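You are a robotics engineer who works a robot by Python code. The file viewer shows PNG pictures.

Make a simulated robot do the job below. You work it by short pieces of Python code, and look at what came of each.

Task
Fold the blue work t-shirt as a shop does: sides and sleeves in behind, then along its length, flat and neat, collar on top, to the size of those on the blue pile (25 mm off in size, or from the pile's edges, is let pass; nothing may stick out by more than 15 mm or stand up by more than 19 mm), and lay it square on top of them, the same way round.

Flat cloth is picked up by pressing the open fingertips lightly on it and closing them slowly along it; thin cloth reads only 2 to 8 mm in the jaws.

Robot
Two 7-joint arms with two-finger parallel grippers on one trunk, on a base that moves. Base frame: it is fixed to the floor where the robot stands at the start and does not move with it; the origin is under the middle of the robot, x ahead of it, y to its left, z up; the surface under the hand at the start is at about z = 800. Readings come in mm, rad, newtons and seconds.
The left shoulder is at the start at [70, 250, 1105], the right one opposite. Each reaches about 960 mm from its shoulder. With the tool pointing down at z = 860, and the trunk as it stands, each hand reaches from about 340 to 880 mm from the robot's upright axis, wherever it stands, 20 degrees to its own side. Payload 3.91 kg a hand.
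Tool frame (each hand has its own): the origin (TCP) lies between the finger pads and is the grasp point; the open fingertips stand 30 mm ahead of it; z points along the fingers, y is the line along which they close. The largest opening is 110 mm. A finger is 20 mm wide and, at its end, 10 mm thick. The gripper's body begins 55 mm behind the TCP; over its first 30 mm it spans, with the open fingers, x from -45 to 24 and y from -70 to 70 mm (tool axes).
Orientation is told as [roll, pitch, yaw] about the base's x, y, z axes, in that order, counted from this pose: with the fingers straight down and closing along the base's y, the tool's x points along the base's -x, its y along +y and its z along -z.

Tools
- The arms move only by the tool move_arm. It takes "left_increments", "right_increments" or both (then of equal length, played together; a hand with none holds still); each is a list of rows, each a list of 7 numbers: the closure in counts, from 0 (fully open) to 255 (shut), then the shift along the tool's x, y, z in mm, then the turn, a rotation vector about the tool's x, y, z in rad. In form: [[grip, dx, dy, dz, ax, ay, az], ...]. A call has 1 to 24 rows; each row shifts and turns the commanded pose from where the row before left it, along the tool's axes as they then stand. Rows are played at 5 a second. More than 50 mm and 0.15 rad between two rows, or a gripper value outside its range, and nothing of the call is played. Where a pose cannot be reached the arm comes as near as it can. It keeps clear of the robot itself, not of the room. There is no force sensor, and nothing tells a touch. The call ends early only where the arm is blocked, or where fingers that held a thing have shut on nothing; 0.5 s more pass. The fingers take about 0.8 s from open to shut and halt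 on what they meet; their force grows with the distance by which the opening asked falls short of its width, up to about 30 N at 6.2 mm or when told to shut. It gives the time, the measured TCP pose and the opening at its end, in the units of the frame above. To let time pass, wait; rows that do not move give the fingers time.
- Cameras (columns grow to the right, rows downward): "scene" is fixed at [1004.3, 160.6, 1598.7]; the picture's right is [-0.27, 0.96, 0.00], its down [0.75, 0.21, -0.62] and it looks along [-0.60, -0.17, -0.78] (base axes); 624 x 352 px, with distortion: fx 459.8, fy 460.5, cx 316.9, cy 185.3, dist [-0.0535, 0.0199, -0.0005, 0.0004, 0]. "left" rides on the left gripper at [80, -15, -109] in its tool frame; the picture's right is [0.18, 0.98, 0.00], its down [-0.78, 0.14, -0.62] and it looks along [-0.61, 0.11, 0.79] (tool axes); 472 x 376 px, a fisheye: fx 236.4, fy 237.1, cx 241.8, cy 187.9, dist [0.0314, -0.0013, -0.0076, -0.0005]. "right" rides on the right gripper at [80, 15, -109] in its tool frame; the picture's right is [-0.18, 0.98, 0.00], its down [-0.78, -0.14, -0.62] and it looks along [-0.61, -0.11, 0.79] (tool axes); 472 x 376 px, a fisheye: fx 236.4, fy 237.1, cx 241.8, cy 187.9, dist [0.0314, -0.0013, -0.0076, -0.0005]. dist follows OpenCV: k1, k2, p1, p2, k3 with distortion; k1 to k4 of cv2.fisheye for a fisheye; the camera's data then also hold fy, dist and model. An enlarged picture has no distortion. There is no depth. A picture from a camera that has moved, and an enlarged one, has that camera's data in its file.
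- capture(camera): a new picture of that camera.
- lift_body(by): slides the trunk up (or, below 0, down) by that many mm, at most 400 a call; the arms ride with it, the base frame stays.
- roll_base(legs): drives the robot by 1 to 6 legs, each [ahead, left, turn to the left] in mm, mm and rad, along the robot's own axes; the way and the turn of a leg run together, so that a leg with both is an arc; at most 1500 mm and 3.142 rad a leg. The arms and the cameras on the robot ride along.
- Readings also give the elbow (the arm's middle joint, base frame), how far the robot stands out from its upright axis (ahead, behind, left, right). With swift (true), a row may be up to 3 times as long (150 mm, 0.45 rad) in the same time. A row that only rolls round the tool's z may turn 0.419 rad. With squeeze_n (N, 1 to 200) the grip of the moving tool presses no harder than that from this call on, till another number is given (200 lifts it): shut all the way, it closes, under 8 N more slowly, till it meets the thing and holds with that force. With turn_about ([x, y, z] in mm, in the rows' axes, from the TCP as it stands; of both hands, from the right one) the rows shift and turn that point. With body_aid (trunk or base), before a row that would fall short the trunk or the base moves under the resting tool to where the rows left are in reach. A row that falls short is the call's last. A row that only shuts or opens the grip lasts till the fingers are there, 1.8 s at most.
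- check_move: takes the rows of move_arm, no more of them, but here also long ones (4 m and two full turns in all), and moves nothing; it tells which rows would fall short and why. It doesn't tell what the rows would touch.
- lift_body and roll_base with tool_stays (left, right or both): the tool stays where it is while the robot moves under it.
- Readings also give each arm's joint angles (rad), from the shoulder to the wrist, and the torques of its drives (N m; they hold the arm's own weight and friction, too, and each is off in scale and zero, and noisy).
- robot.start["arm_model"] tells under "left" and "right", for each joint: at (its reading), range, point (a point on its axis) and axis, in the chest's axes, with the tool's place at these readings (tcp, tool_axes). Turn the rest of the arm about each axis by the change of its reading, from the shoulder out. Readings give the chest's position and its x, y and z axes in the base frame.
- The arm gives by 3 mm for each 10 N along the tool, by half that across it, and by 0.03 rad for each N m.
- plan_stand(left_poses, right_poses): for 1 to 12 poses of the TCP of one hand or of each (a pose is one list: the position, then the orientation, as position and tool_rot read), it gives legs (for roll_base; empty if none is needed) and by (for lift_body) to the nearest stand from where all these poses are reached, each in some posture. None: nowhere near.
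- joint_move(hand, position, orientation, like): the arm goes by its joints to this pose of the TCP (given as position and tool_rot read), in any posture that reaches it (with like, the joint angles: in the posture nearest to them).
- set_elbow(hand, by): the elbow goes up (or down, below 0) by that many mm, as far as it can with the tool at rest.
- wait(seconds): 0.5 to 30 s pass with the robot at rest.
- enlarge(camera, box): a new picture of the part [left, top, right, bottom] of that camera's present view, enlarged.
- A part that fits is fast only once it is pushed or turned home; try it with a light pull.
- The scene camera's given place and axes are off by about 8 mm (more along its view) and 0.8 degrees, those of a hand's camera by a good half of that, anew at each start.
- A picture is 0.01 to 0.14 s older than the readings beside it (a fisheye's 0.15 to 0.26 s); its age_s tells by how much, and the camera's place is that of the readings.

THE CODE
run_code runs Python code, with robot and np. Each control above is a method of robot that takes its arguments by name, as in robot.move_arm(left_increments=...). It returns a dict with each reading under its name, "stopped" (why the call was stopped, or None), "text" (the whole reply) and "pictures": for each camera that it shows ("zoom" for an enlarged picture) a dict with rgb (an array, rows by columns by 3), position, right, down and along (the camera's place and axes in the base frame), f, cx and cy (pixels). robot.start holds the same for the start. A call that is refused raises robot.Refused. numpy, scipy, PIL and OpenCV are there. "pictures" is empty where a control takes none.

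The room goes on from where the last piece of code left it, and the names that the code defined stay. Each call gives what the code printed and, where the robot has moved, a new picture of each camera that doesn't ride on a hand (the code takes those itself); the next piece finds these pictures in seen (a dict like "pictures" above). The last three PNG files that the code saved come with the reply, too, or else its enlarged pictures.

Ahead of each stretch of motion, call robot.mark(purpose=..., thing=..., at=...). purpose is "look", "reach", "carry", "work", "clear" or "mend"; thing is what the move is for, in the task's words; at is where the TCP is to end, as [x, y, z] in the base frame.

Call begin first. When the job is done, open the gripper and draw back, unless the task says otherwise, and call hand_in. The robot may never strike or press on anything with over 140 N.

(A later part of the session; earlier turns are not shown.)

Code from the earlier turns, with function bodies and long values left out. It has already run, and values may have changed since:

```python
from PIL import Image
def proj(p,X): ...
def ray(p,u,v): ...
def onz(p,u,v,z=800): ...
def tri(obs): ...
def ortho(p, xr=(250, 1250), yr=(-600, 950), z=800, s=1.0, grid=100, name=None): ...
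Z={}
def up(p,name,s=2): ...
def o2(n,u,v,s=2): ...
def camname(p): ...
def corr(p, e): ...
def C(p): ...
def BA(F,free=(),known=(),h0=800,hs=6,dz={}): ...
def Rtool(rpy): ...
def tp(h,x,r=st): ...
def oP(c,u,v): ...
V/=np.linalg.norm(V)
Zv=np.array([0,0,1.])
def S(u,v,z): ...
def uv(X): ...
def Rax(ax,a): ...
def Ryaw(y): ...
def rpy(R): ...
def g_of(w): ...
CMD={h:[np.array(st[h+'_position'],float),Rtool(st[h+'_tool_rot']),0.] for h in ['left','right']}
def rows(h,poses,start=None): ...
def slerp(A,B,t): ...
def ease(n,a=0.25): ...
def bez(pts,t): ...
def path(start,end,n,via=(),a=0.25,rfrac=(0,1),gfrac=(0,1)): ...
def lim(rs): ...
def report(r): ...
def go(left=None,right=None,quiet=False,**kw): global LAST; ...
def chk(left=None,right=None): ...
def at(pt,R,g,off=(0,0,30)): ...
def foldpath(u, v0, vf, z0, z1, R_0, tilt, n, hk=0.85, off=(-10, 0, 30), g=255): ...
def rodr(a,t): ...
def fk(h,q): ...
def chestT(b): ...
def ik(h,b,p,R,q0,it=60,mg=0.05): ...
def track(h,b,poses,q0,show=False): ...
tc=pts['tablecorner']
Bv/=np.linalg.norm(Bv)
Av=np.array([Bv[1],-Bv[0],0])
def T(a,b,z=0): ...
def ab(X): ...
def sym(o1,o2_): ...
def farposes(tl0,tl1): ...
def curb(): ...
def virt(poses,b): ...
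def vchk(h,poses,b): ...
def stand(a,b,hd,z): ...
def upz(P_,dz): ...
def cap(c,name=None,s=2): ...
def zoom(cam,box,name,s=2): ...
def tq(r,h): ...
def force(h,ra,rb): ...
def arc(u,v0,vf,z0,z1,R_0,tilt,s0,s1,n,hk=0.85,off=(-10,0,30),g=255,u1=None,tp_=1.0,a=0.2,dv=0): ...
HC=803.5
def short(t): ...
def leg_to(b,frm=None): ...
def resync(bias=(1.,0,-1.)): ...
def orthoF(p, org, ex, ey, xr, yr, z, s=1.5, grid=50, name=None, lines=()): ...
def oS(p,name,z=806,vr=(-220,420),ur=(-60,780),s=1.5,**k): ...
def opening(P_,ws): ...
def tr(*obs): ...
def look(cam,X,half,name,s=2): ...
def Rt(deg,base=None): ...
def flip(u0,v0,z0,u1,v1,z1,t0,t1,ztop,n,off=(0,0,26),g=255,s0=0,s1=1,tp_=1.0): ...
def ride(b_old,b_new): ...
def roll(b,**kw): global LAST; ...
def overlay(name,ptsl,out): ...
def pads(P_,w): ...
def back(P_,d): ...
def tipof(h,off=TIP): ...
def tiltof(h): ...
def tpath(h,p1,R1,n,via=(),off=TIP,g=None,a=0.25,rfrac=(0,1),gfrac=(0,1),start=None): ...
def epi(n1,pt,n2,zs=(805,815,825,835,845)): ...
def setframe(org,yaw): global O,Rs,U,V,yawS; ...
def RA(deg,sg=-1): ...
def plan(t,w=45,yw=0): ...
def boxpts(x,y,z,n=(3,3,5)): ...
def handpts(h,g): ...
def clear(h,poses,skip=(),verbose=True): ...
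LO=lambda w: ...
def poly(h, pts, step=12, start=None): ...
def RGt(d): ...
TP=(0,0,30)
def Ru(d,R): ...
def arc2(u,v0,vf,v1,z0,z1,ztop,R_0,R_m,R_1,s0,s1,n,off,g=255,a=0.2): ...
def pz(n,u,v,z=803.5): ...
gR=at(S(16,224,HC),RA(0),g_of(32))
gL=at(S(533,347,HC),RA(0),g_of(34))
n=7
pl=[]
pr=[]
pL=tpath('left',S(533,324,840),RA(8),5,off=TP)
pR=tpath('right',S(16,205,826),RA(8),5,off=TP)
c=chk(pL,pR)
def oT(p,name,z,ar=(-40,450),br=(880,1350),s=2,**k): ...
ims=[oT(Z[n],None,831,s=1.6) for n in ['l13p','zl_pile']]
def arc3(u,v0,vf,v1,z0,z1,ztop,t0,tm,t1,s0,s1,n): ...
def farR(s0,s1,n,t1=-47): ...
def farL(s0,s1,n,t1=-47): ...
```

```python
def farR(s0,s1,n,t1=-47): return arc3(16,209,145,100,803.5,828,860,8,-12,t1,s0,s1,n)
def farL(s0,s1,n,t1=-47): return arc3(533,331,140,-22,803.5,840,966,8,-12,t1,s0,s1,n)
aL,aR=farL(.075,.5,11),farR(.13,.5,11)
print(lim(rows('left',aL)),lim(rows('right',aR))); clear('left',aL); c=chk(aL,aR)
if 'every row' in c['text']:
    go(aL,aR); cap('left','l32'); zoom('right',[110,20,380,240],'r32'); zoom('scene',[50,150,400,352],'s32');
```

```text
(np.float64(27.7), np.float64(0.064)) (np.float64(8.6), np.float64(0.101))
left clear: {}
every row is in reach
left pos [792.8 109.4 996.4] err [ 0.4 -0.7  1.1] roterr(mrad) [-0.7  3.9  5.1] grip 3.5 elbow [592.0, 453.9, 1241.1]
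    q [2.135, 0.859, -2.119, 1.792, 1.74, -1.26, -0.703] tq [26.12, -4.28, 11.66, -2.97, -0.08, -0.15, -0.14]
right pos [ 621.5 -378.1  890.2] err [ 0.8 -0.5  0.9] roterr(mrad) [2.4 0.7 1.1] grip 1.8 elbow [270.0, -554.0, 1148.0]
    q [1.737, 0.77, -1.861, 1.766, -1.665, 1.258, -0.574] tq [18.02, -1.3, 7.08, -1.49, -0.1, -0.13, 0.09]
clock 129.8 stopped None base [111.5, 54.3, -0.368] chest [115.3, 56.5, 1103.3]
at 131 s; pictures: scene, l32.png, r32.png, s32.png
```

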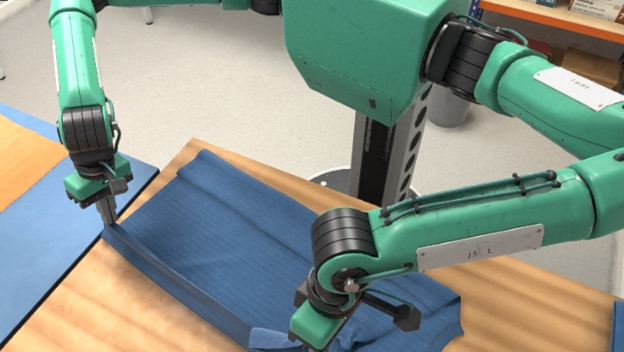

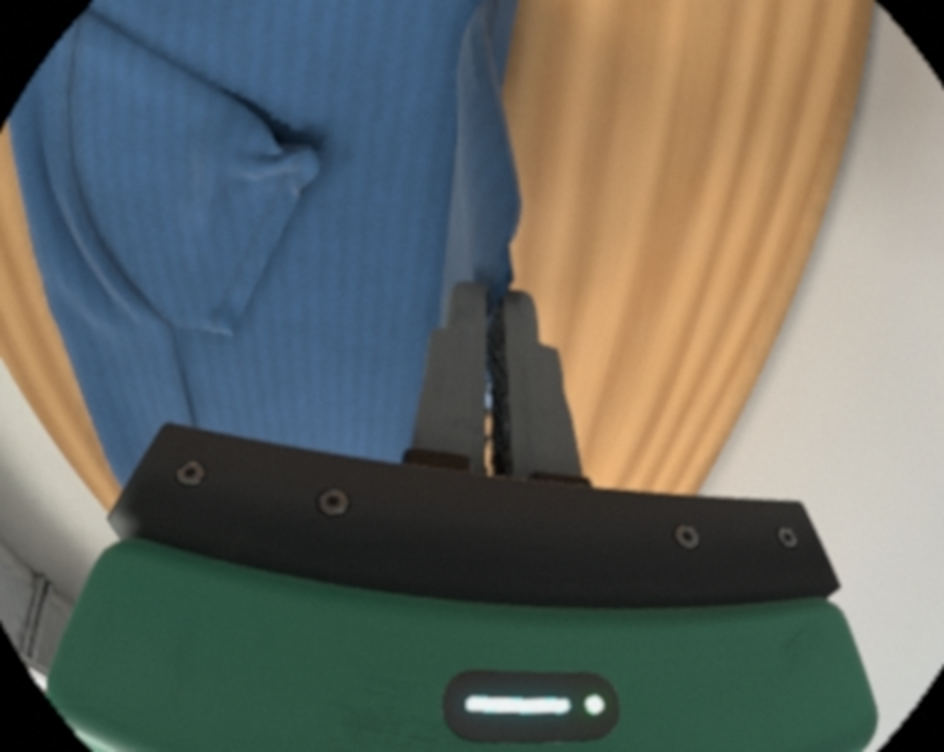

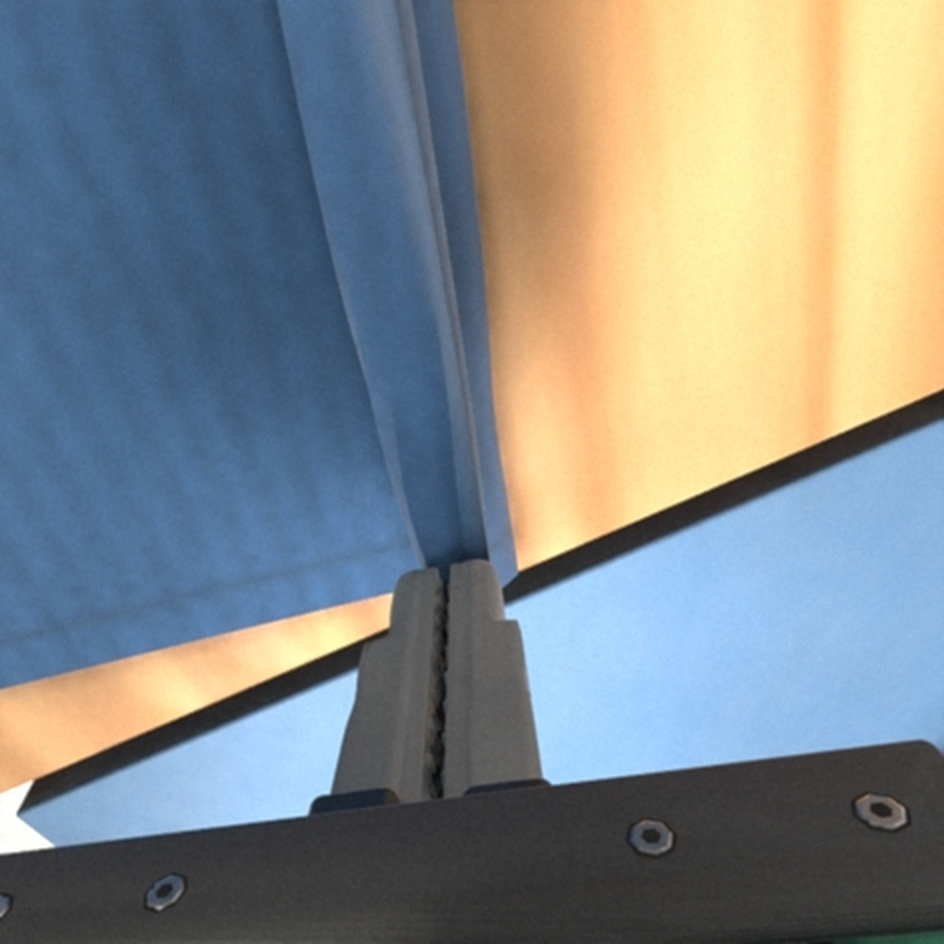

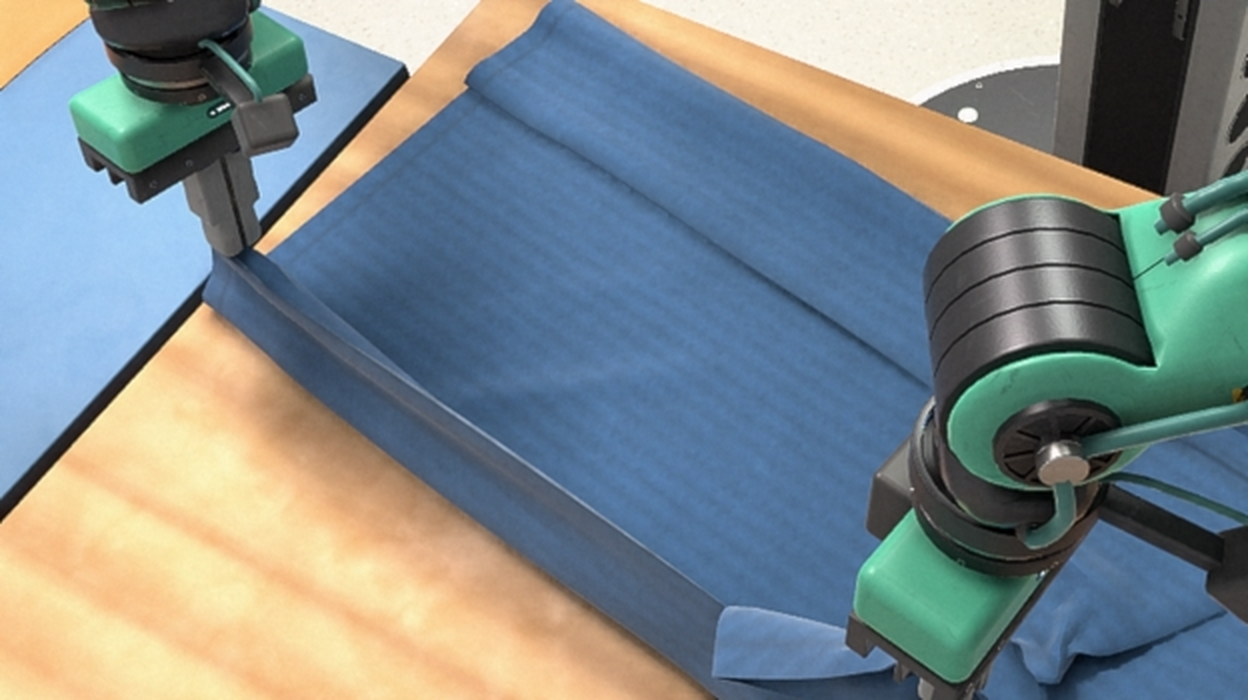

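```python
print('near sleeve nub',tr(o2('s32',1068,655),o2('l27',470,562)),tr(o2('l32',312,158),o2('l27',470,562)))
def RB(t): return Rax(V,np.radians(t))@RA(0)
hemL=[at(S(40,60,900),RB(20),0),at(S(15,125,HC),RB(58),0,(-10,0,30)),at(S(60,125,950),RB(35),0),at(S(130,125,1030),RB(15),0)]
hemR=[at(S(10,-60,900),RB(20),0),at(S(15,-125,HC),RB(58),0,(-10,0,30)),at(S(60,-125,950),RB(35),0),at(S(130,-125,1030),RB(15),0)]
for aa,bb,hd in [(-360,170,-32),(-380,200,-30),(-350,220,-38),(-370,150,-25)]:
    b=stand(aa,bb,hd,1105); print(aa,bb,hd,'L',short(vchk('left',farL(.5,.5,1)+farL(.5,1,8)+[at(S(533,-60,825),RA(-47),255),at(S(533,-120,860),RA(-25),255)],b)),'| R',short(vchk('right',farR(.5,.5,1)+farR(.5,1,8)+[at(S(16,10,860),RA(-25),255)],b)))
    print('     hem',short(vchk('left',hemL,b)),'|',short(vchk('right',hemR,b)))
```

```text
near sleeve nub (array([542.4,  55.2, 830.1]), array([0.9, 0.9])) (array([542. ,  69.1, 849.1]), array([3.3, 3.3]))
-360 170 -32 L ok | R ok
     hem ok | ok
-380 200 -30 L ok | R ok
     hem ok | ok
-350 220 -38 L ok | R ok
     hem ok | ok
-370 150 -25 L ok | R ok
     hem  row 2, 3 (row 2: the arm would meet the other arm; short by 59.0 mm and 0. | ok
at 131 s; pictures: scene
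```

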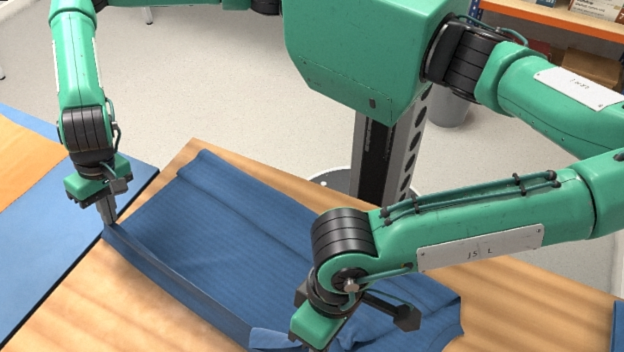

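```python
look('left',S(540,65,815),35,'l32b'); look('scene',S(540,55,815),30,'s32b');
```

```text
at 131 s; pictures: l32b.png, s32b.png
```

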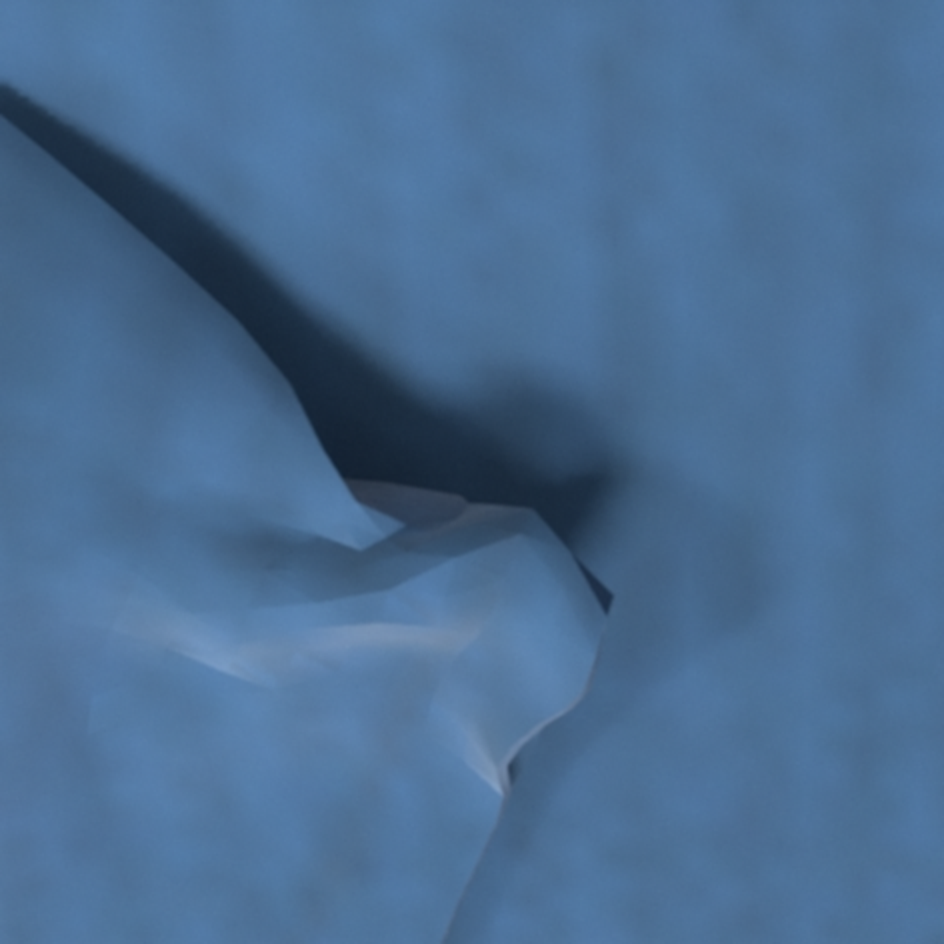

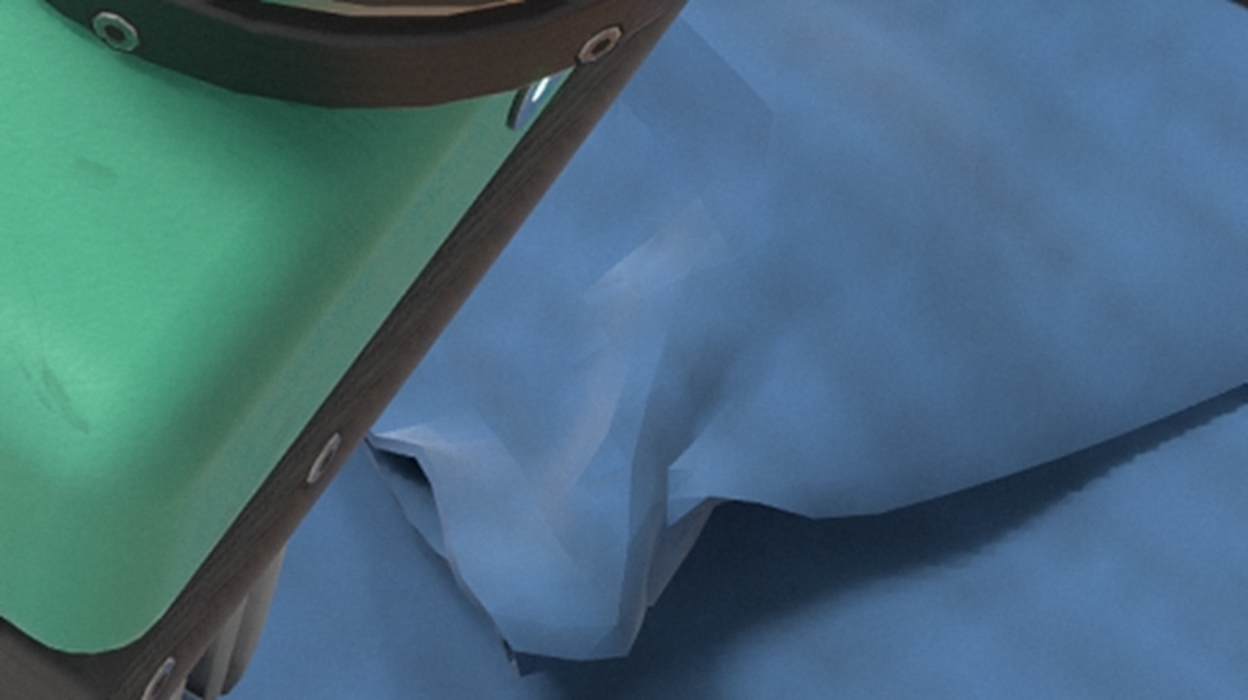

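```python
print(tr(o2('s32b',628,657),o2('l32b',532,508)),tr(o2('s32b',520,675),o2('l32b',614,596)),tr(o2('s32b',372,436),o2('l32b',503,795)),tr(o2('s32b',712,498),o2('l32b',346,478)))
b=stand(-360,200,-35,1105)
ok=[short(vchk('left',farL(.5,.5,1)+farL(.5,1,8),b)),short(vchk('right',farR(.5,.5,1)+farR(.5,1,8),b))]; print(ok)
if ok==['ok','ok']:
    robot.mark(purpose='work',thing='fold the far side and sleeve of the blue t-shirt in',at=[float(x) for x in farL(.5,1,4)[-1][0]])
    roll(b,tool_stays='both'); resync((0,0,-0.8))
    aL,aR=farL(.5,1,11),farR(.5,1,11); clear('left',aL); clear('right',aR); c=chk(aL,aR)
    if 'every row' in c['text']:
        go(aL,aR); cap('left','l33'); zoom('right',[110,20,380,240],'r33'); zoom('scene',[80,130,480,352],'s33'); oS(Z['s33'],'o.png',vr=(-200,220),z=807)
```

```text
(array([545. ,  65.8, 817.7]), array([0.9, 0.9])) (array([537.9,  74.2, 819.9]), array([0.9, 0.9])) (array([511.5,  60.2, 811.3]), array([0.8, 0.8])) (array([542.8,  45.9, 811.2]), array([0.3, 0.3]))
['ok', 'ok']
left pos [793.7 107.6 995.3] err [ 1.3 -2.5 -0. ] roterr(mrad) [ 0.2  0.4 -3.9] grip 3.5 elbow [474.1, 363.1, 1138.2]
    q [2.285, 1.447, -2.155, 1.627, 1.573, -1.496, -1.155] tq [16.43, -10.29, 12.49, -0.95, -0.08, -0.17, -0.14]
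right pos [ 620.8 -380.1  889.6] err [ 0.1 -2.5  0.3] roterr(mrad) [ 0.2  0.4 -2.9] grip 1.8 elbow [257.1, -542.0, 1128.1]
    q [1.641, -0.023, -1.756, 1.161, -1.606, 1.3, -0.628] tq [21.38, 0.51, 6.82, -1.53, -0.22, -0.17, 0.06]
clock 134.9 stopped None base [1.4, -94.1, -0.616] chest [4.9, -92.4, 1103.3]
stand [-358.8  201. ] -35.29420018005871
left clear: {'finger/table': (30.6, 10)}
right clear: {'finger/table': (18.6, 10), 'finger/side': (36.9, 10), 'body/table': (32.3, 10), 'body/side': (34.5, 10)}
every row is in reach
left pos [625.1 170.1 861.1] err [-0.3 -0.7  0.6] roterr(mrad) [ 1.3 -2.3  1.1] grip 3.3 elbow [198.1, 438.1, 939.1]
    q [2.189, 2.346, -2.21, 2.327, 0.841, -0.967, -1.15] tq [-3.33, -6.77, 9.54, 3.18, -0.12, 0.17, -0.13]
right pos [ 564.  -356.6  849.7] err [0.4 0.2 1.2] roterr(mrad) [ 2.2 -2.6 -0.9] grip 1.8 elbow [227.9, -583.8, 1126.2]
    q [1.646, 0.101, -1.976, 1.728, -2.464, 1.138, 0.168] tq [18.8, 0.39, 7.18, -0.59, -0.62, 0.04, 0.12]
clock 138.1 stopped None base [1.5, -94.1, -0.616] chest [3.4, -91.7, 1103.6]
at 139 s; pictures: scene, r33.png, s33.png, o.png
```

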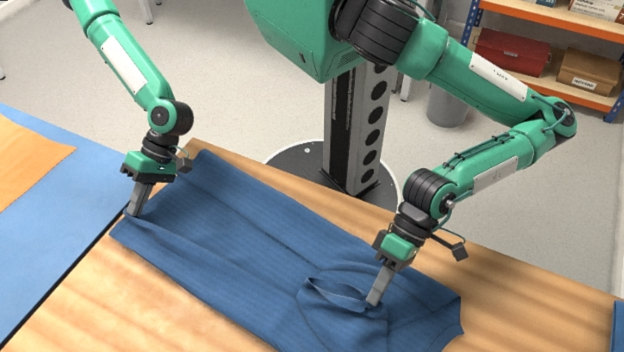

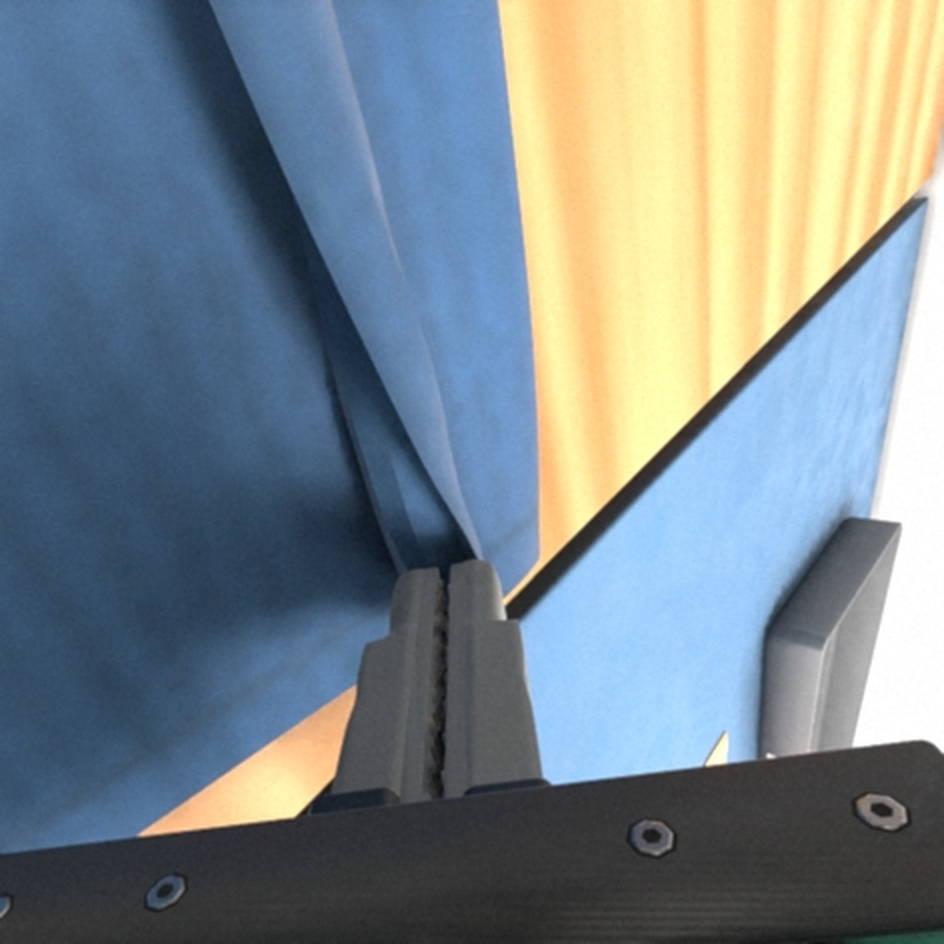

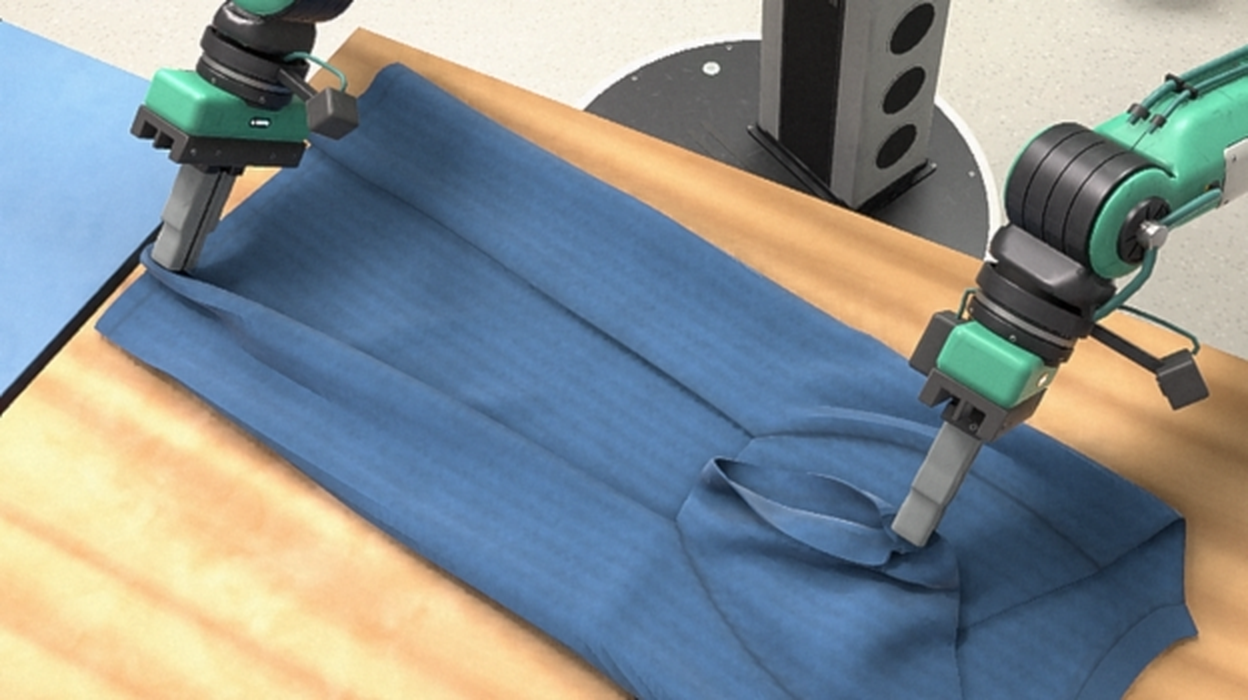

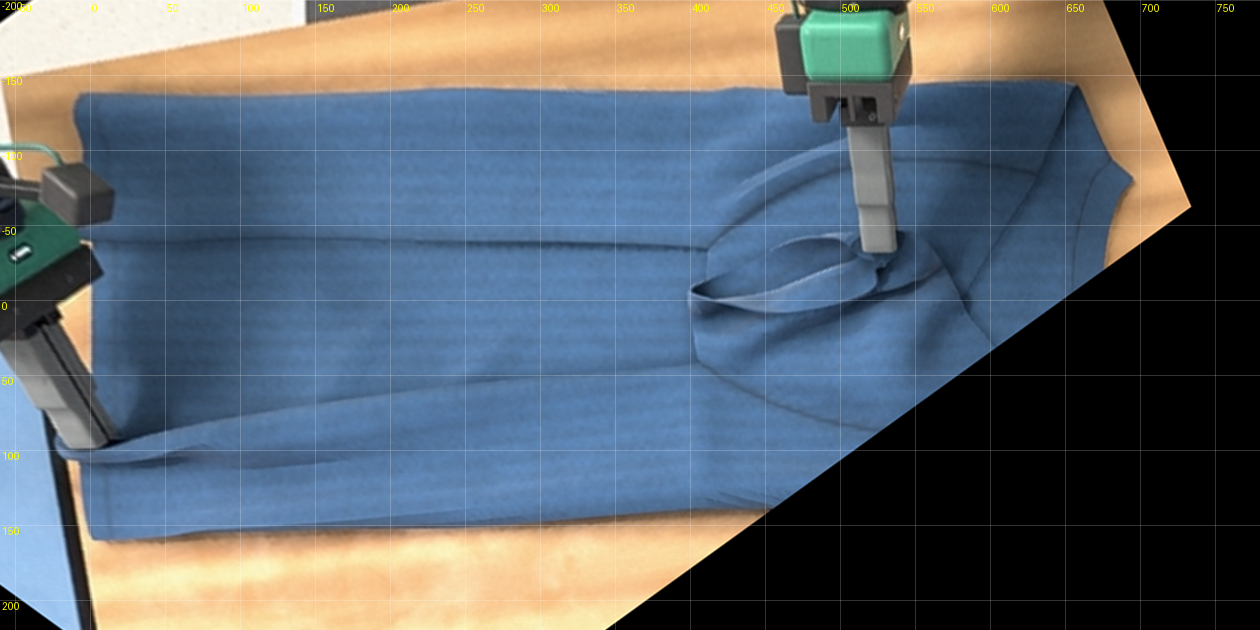

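```python
pL=tpath('left',S(535,-30,842),RA(-58),6,off=TP); pR=tpath('right',S(16,68,832),RA(-56),6,off=TP)
clear('left',pL); clear('right',pR); c=chk(pL,pR)
if 'every row' in c['text']:
    go(pL,pR); cap('left','l34'); zoom('right',[140,50,340,230],'r34'); zoom('scene',[80,130,480,352],'s34'); oS(Z['s34'],'o.png',vr=(-200,220),z=807)
```

```text
left clear: {'finger/table': (30.6, 0), 'body/table': (25.0, 5)}
right clear: {'finger/table': (18.9, 0), 'finger/side': (37.5, 0), 'body/table': (18.8, 5), 'body/side': (28.1, 5)}
every row is in reach
left pos [614.6 176.1 858.4] err [-0.6 -0.5  0.5] roterr(mrad) [ 2.  -0.4 -2.9] grip 3.3 elbow [156.9, 444.0, 960.0]
    q [2.051, 2.409, -2.229, 2.347, 0.656, -0.653, -1.044] tq [-5.39, -5.13, 8.8, 3.27, -0.15, 0.34, -0.13]
right pos [ 530.4 -344.9  849.4] err [-0.4  0.   0.6] roterr(mrad) [-1.8  1.   3.1] grip 1.8 elbow [225.2, -589.1, 1114.9]
    q [1.621, 0.115, -2.018, 1.869, -2.7, 1.276, 0.332] tq [17.87, 0.14, 6.72, 0.05, -0.63, 0.23, 0.05]
clock 141.5 stopped None base [1.5, -94.1, -0.616] chest [3.0, -91.6, 1102.5]
at 142 s; pictures: scene, r34.png, s34.png, o.png
```

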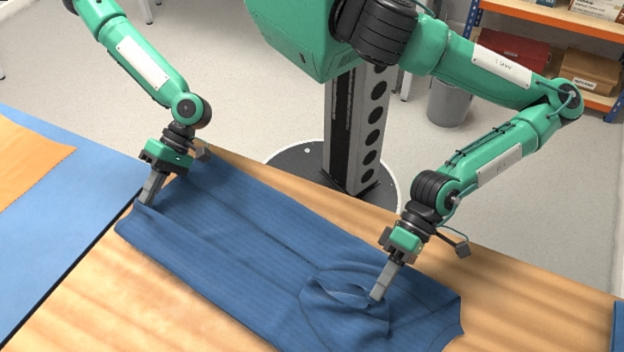

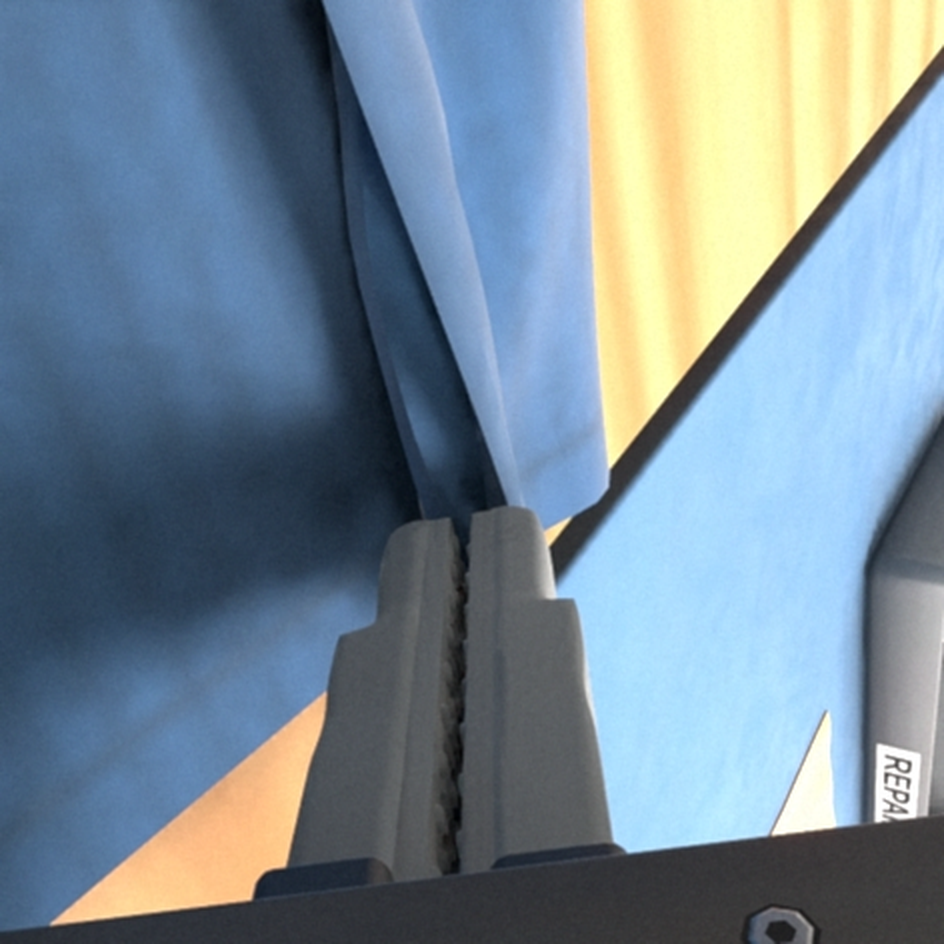

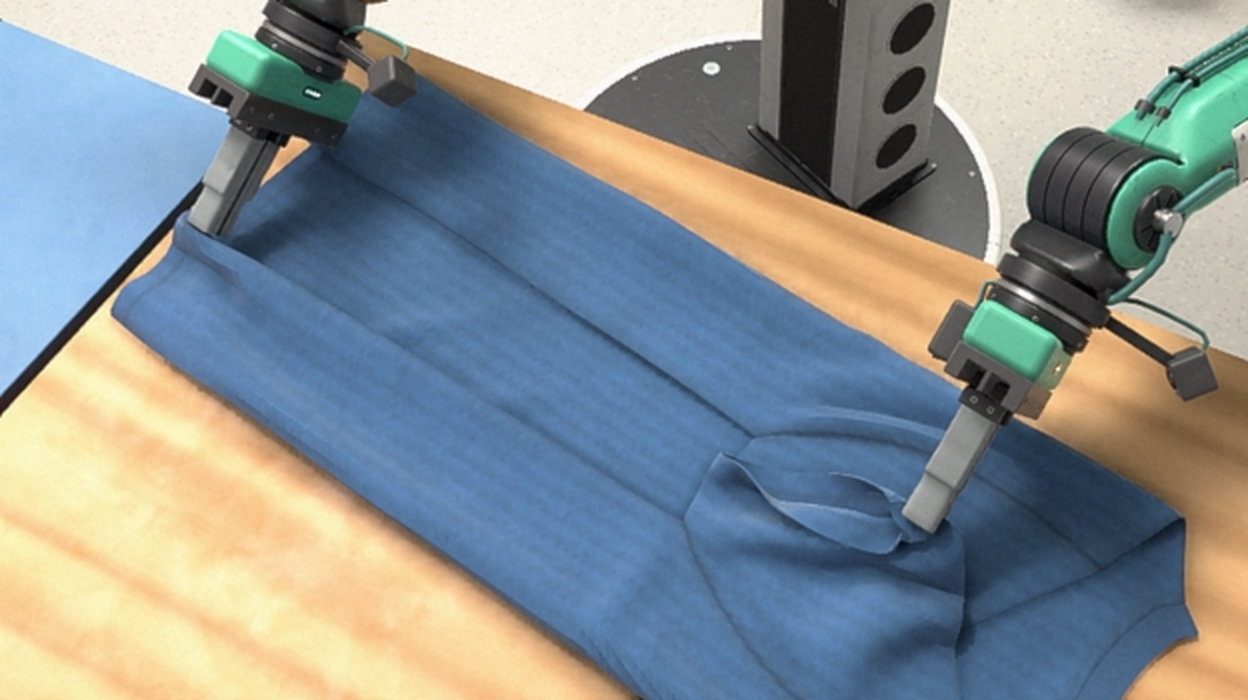

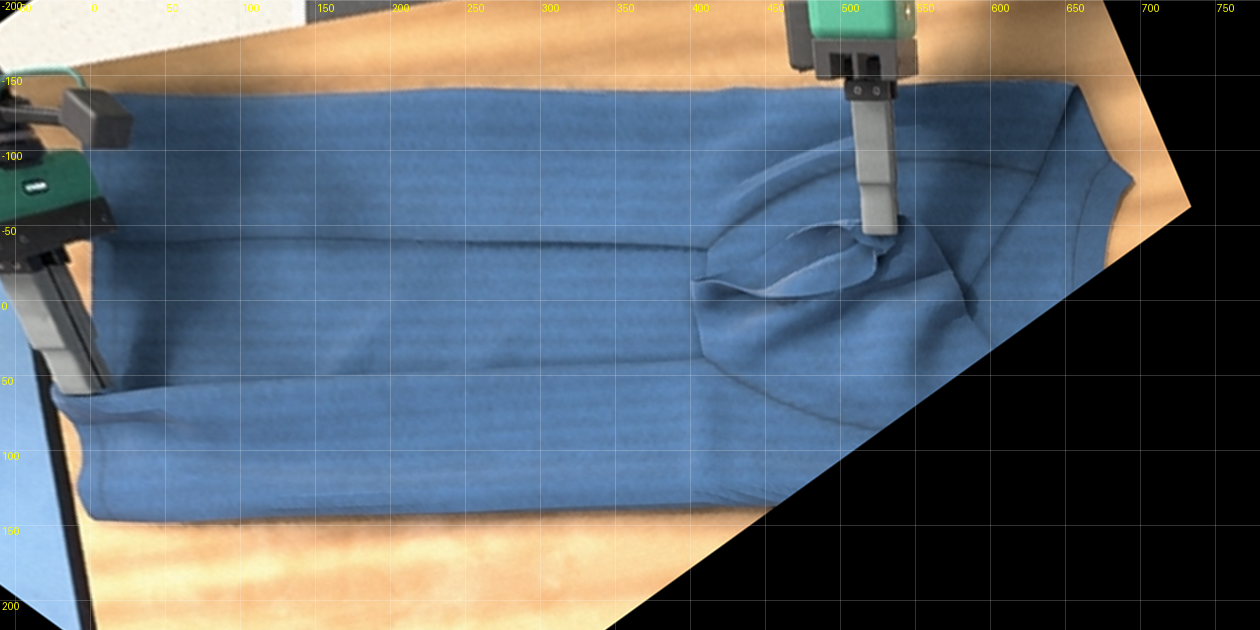

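```python
def rel(h,ws,X,R,via,n=6):
    e=CMD[h]; low=tipof(h,(0,-1.2,30))
    o=[at(low,e[1],g_of(w),(0,-w/2,30)) for w in ws]
    return o+tpath(h,X,R,n,start=o[-1],off=TP,via=[via],rfrac=(.3,1))
oR=rel('right',(13,22,28),S(16,0,880),RA(-36),S(16,22,838)); oL=rel('left',(13,22,28),S(535,-100,895),RA(-36),S(535,-80,848))
clear('left',oL); clear('right',oR); c=chk(oL,oR)
if 'every row' in c['text']:
    robot.mark(purpose='clear',thing='far side and sleeve of the blue t-shirt',at=[float(x) for x in oL[-1][0]])
    go(oL,oR); cap('left','l35'); cap('right','r35'); zoom('scene',[80,130,480,352],'s35'); oS(Z['s35'],'o.png',vr=(-200,220),z=807)
```

```text
left clear: {'finger/table': (31.0, 3), 'body/table': (29.5, 0)}
right clear: {'finger/table': (21.3, 3), 'body/table': (23.2, 0), 'body/side': (30.2, 0)}
every row is in reach
left pos [556.2 197.6 919.9] err [-0.6 -0.2  0.6] roterr(mrad) [-4.1 -2.4  1.1] grip 28.4 elbow [168.9, 470.1, 1141.1]
    q [1.419, 2.318, -1.614, 2.457, 1.194, -0.826, -1.014] tq [-6.26, 2.22, 8.63, 0.02, -0.12, 0.17, -0.13]
right pos [ 473.1 -323.8  904.9] err [-0.5  0.4  0.6] roterr(mrad) [-0.6 -1.6  1.1] grip 28.6 elbow [206.1, -603.0, 1166.1]
    q [1.744, 0.175, -1.85, 1.981, -2.169, 1.299, 0.133] tq [17.06, 0.96, 6.88, -0.34, -0.56, -0.05, 0.14]
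clock 144.0 stopped None base [1.5, -94.1, -0.616] chest [2.9, -91.5, 1103.0]
at 144 s; pictures: scene, r35.png, s35.png, o.png
```

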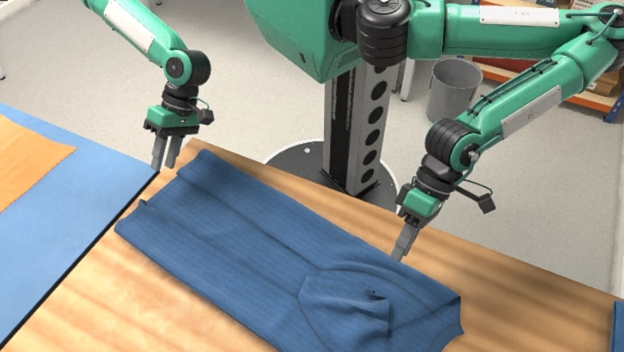

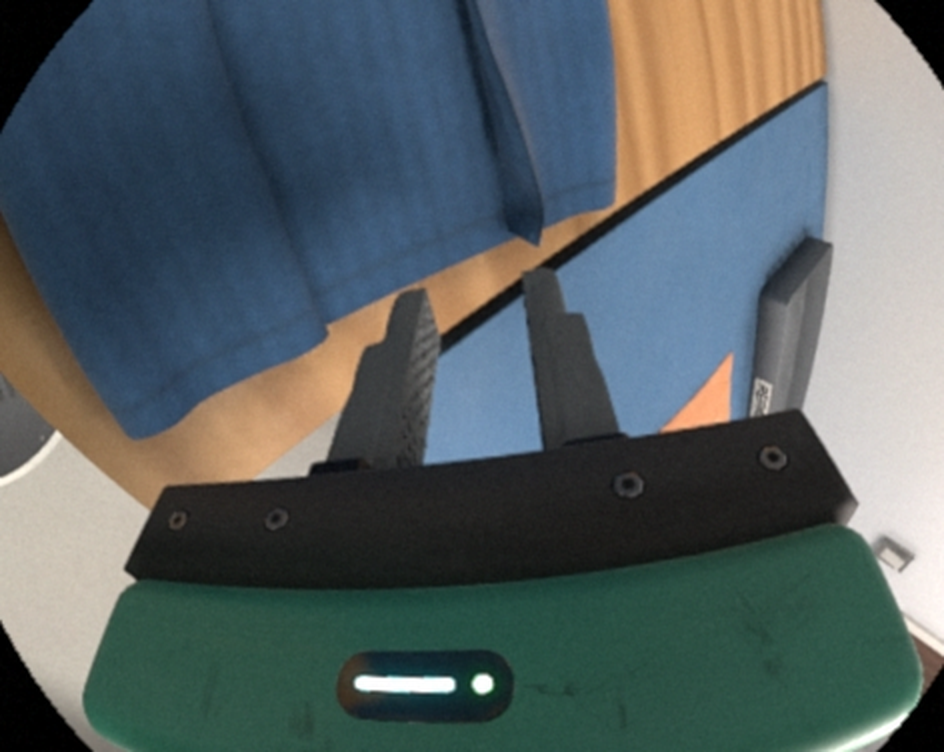

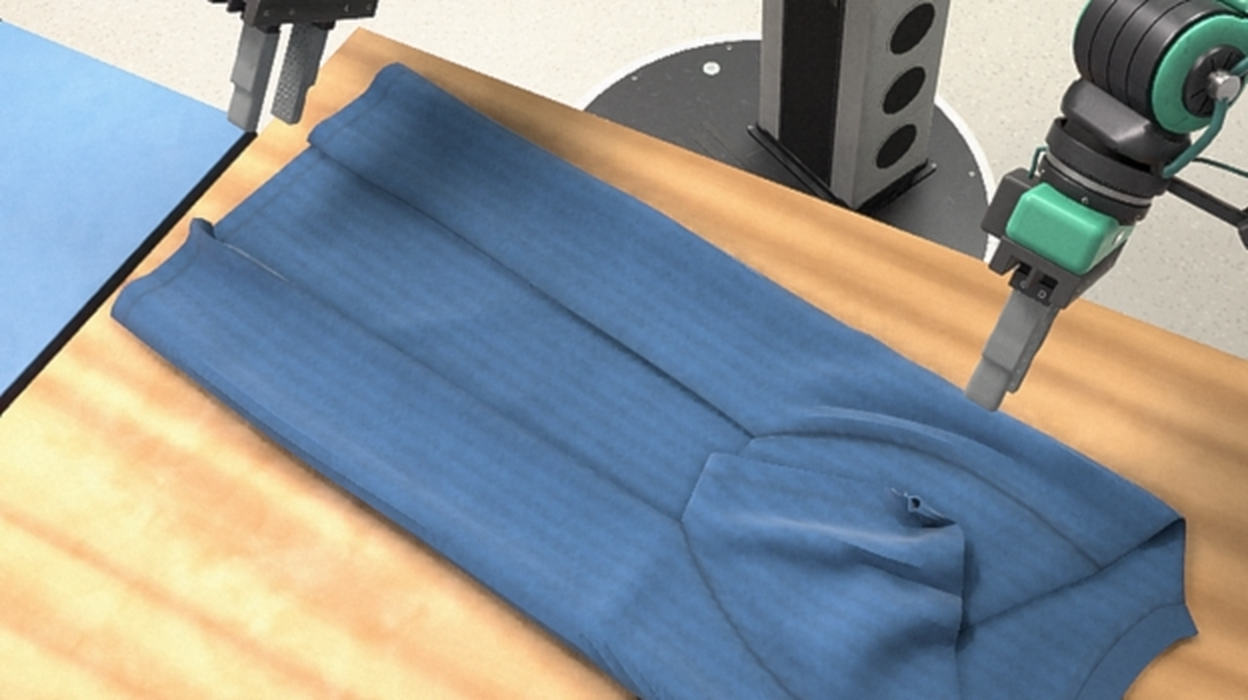

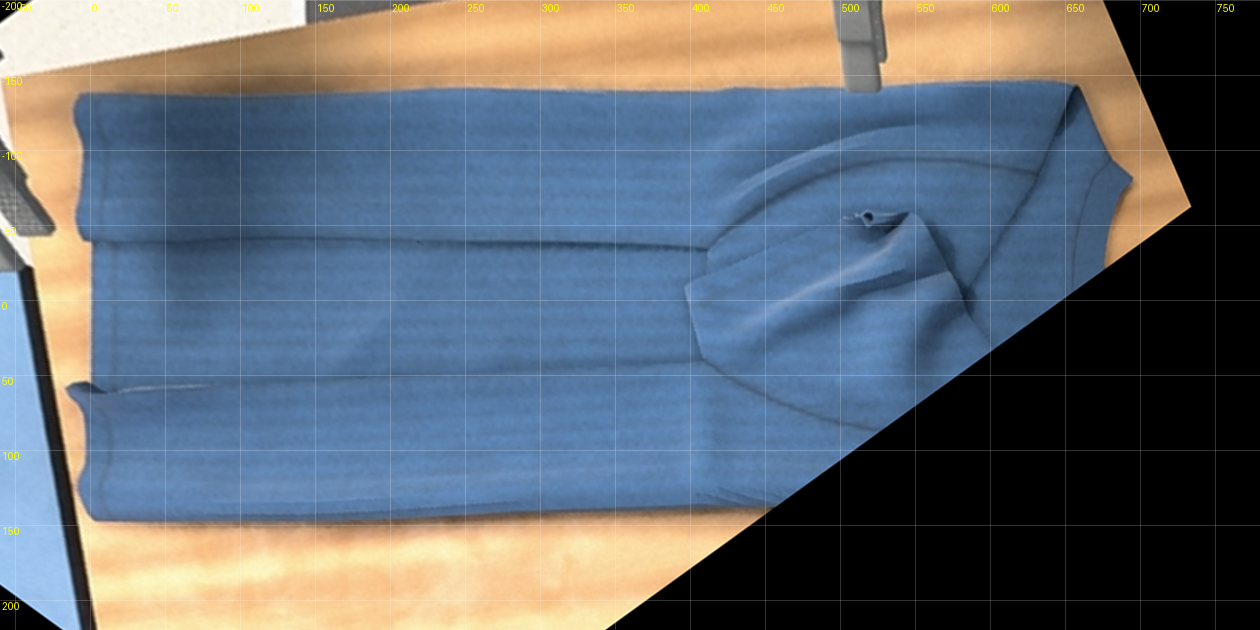

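```python
l=cap('left','l36'); r_=cap('right','r36'); s=cap('scene','s36')
```

```text
at 144 s; pictures: l36.png, r36.png, s36.png
```

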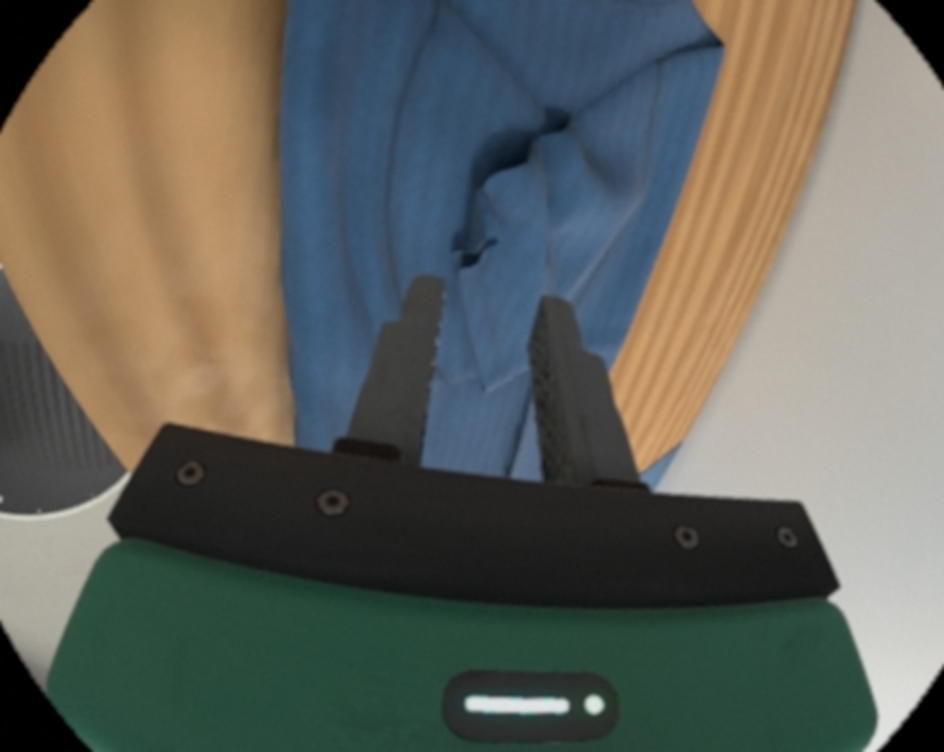

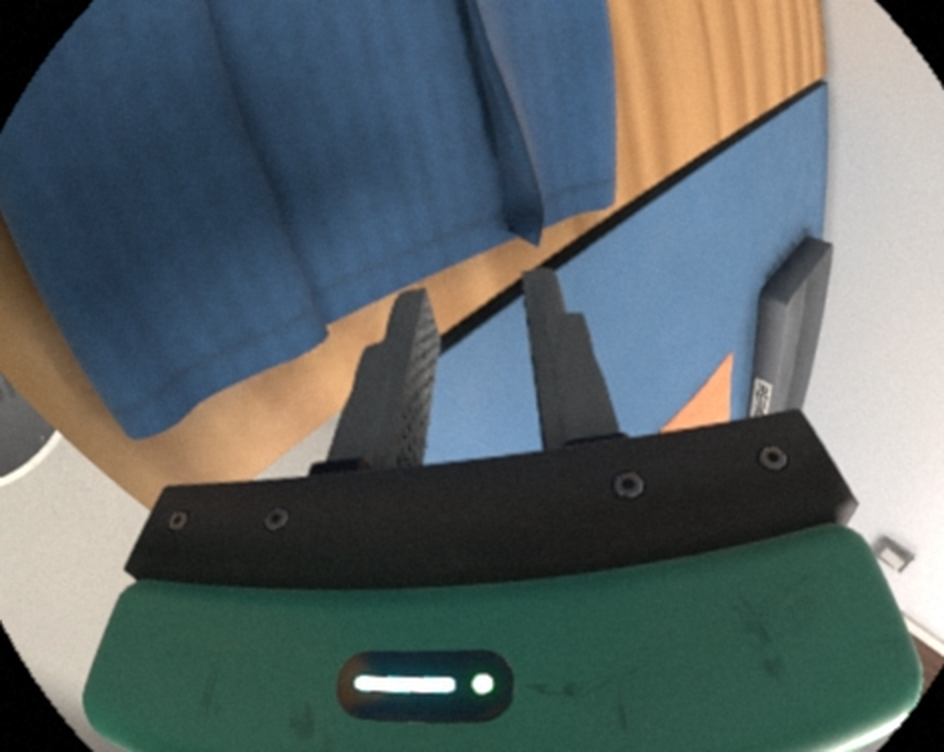

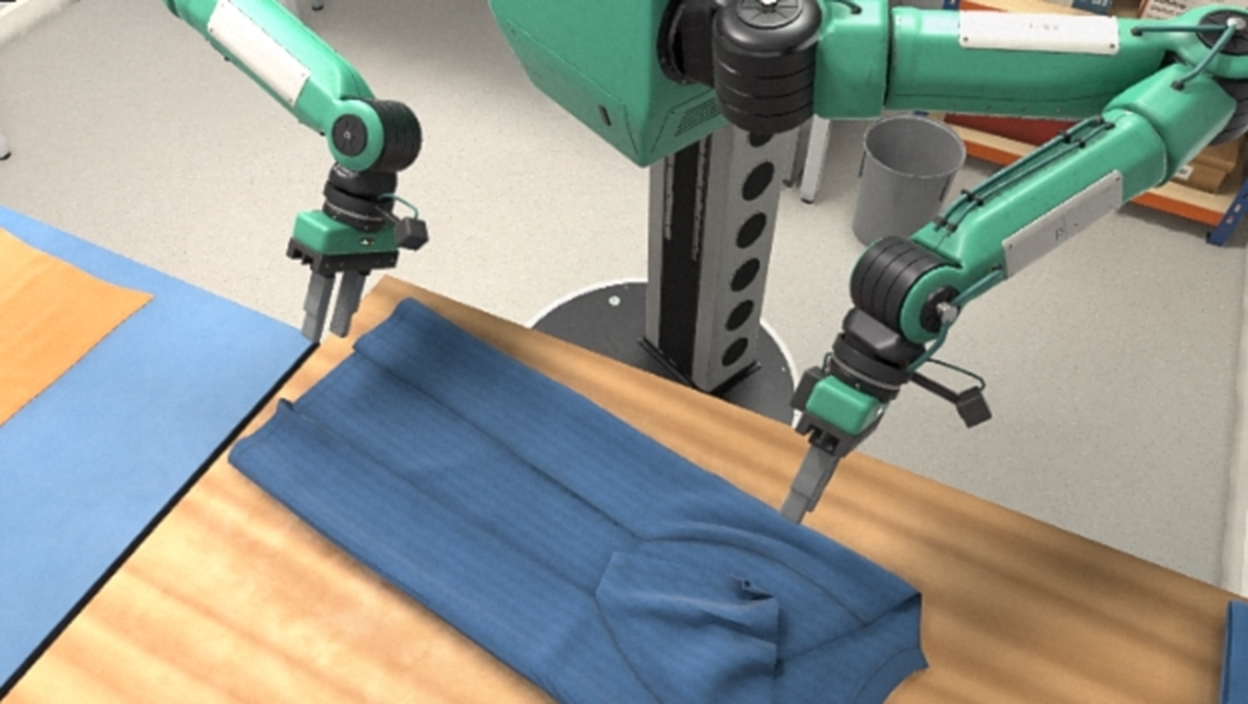

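```python
look('scene',S(500,0,810),55,'zs1'); look('left',S(510,0,810),70,'zl1'); look('scene',S(20,40,810),50,'zs2')
```

```text
at 144 s; pictures: zs1.png, zl1.png, zs2.png
```

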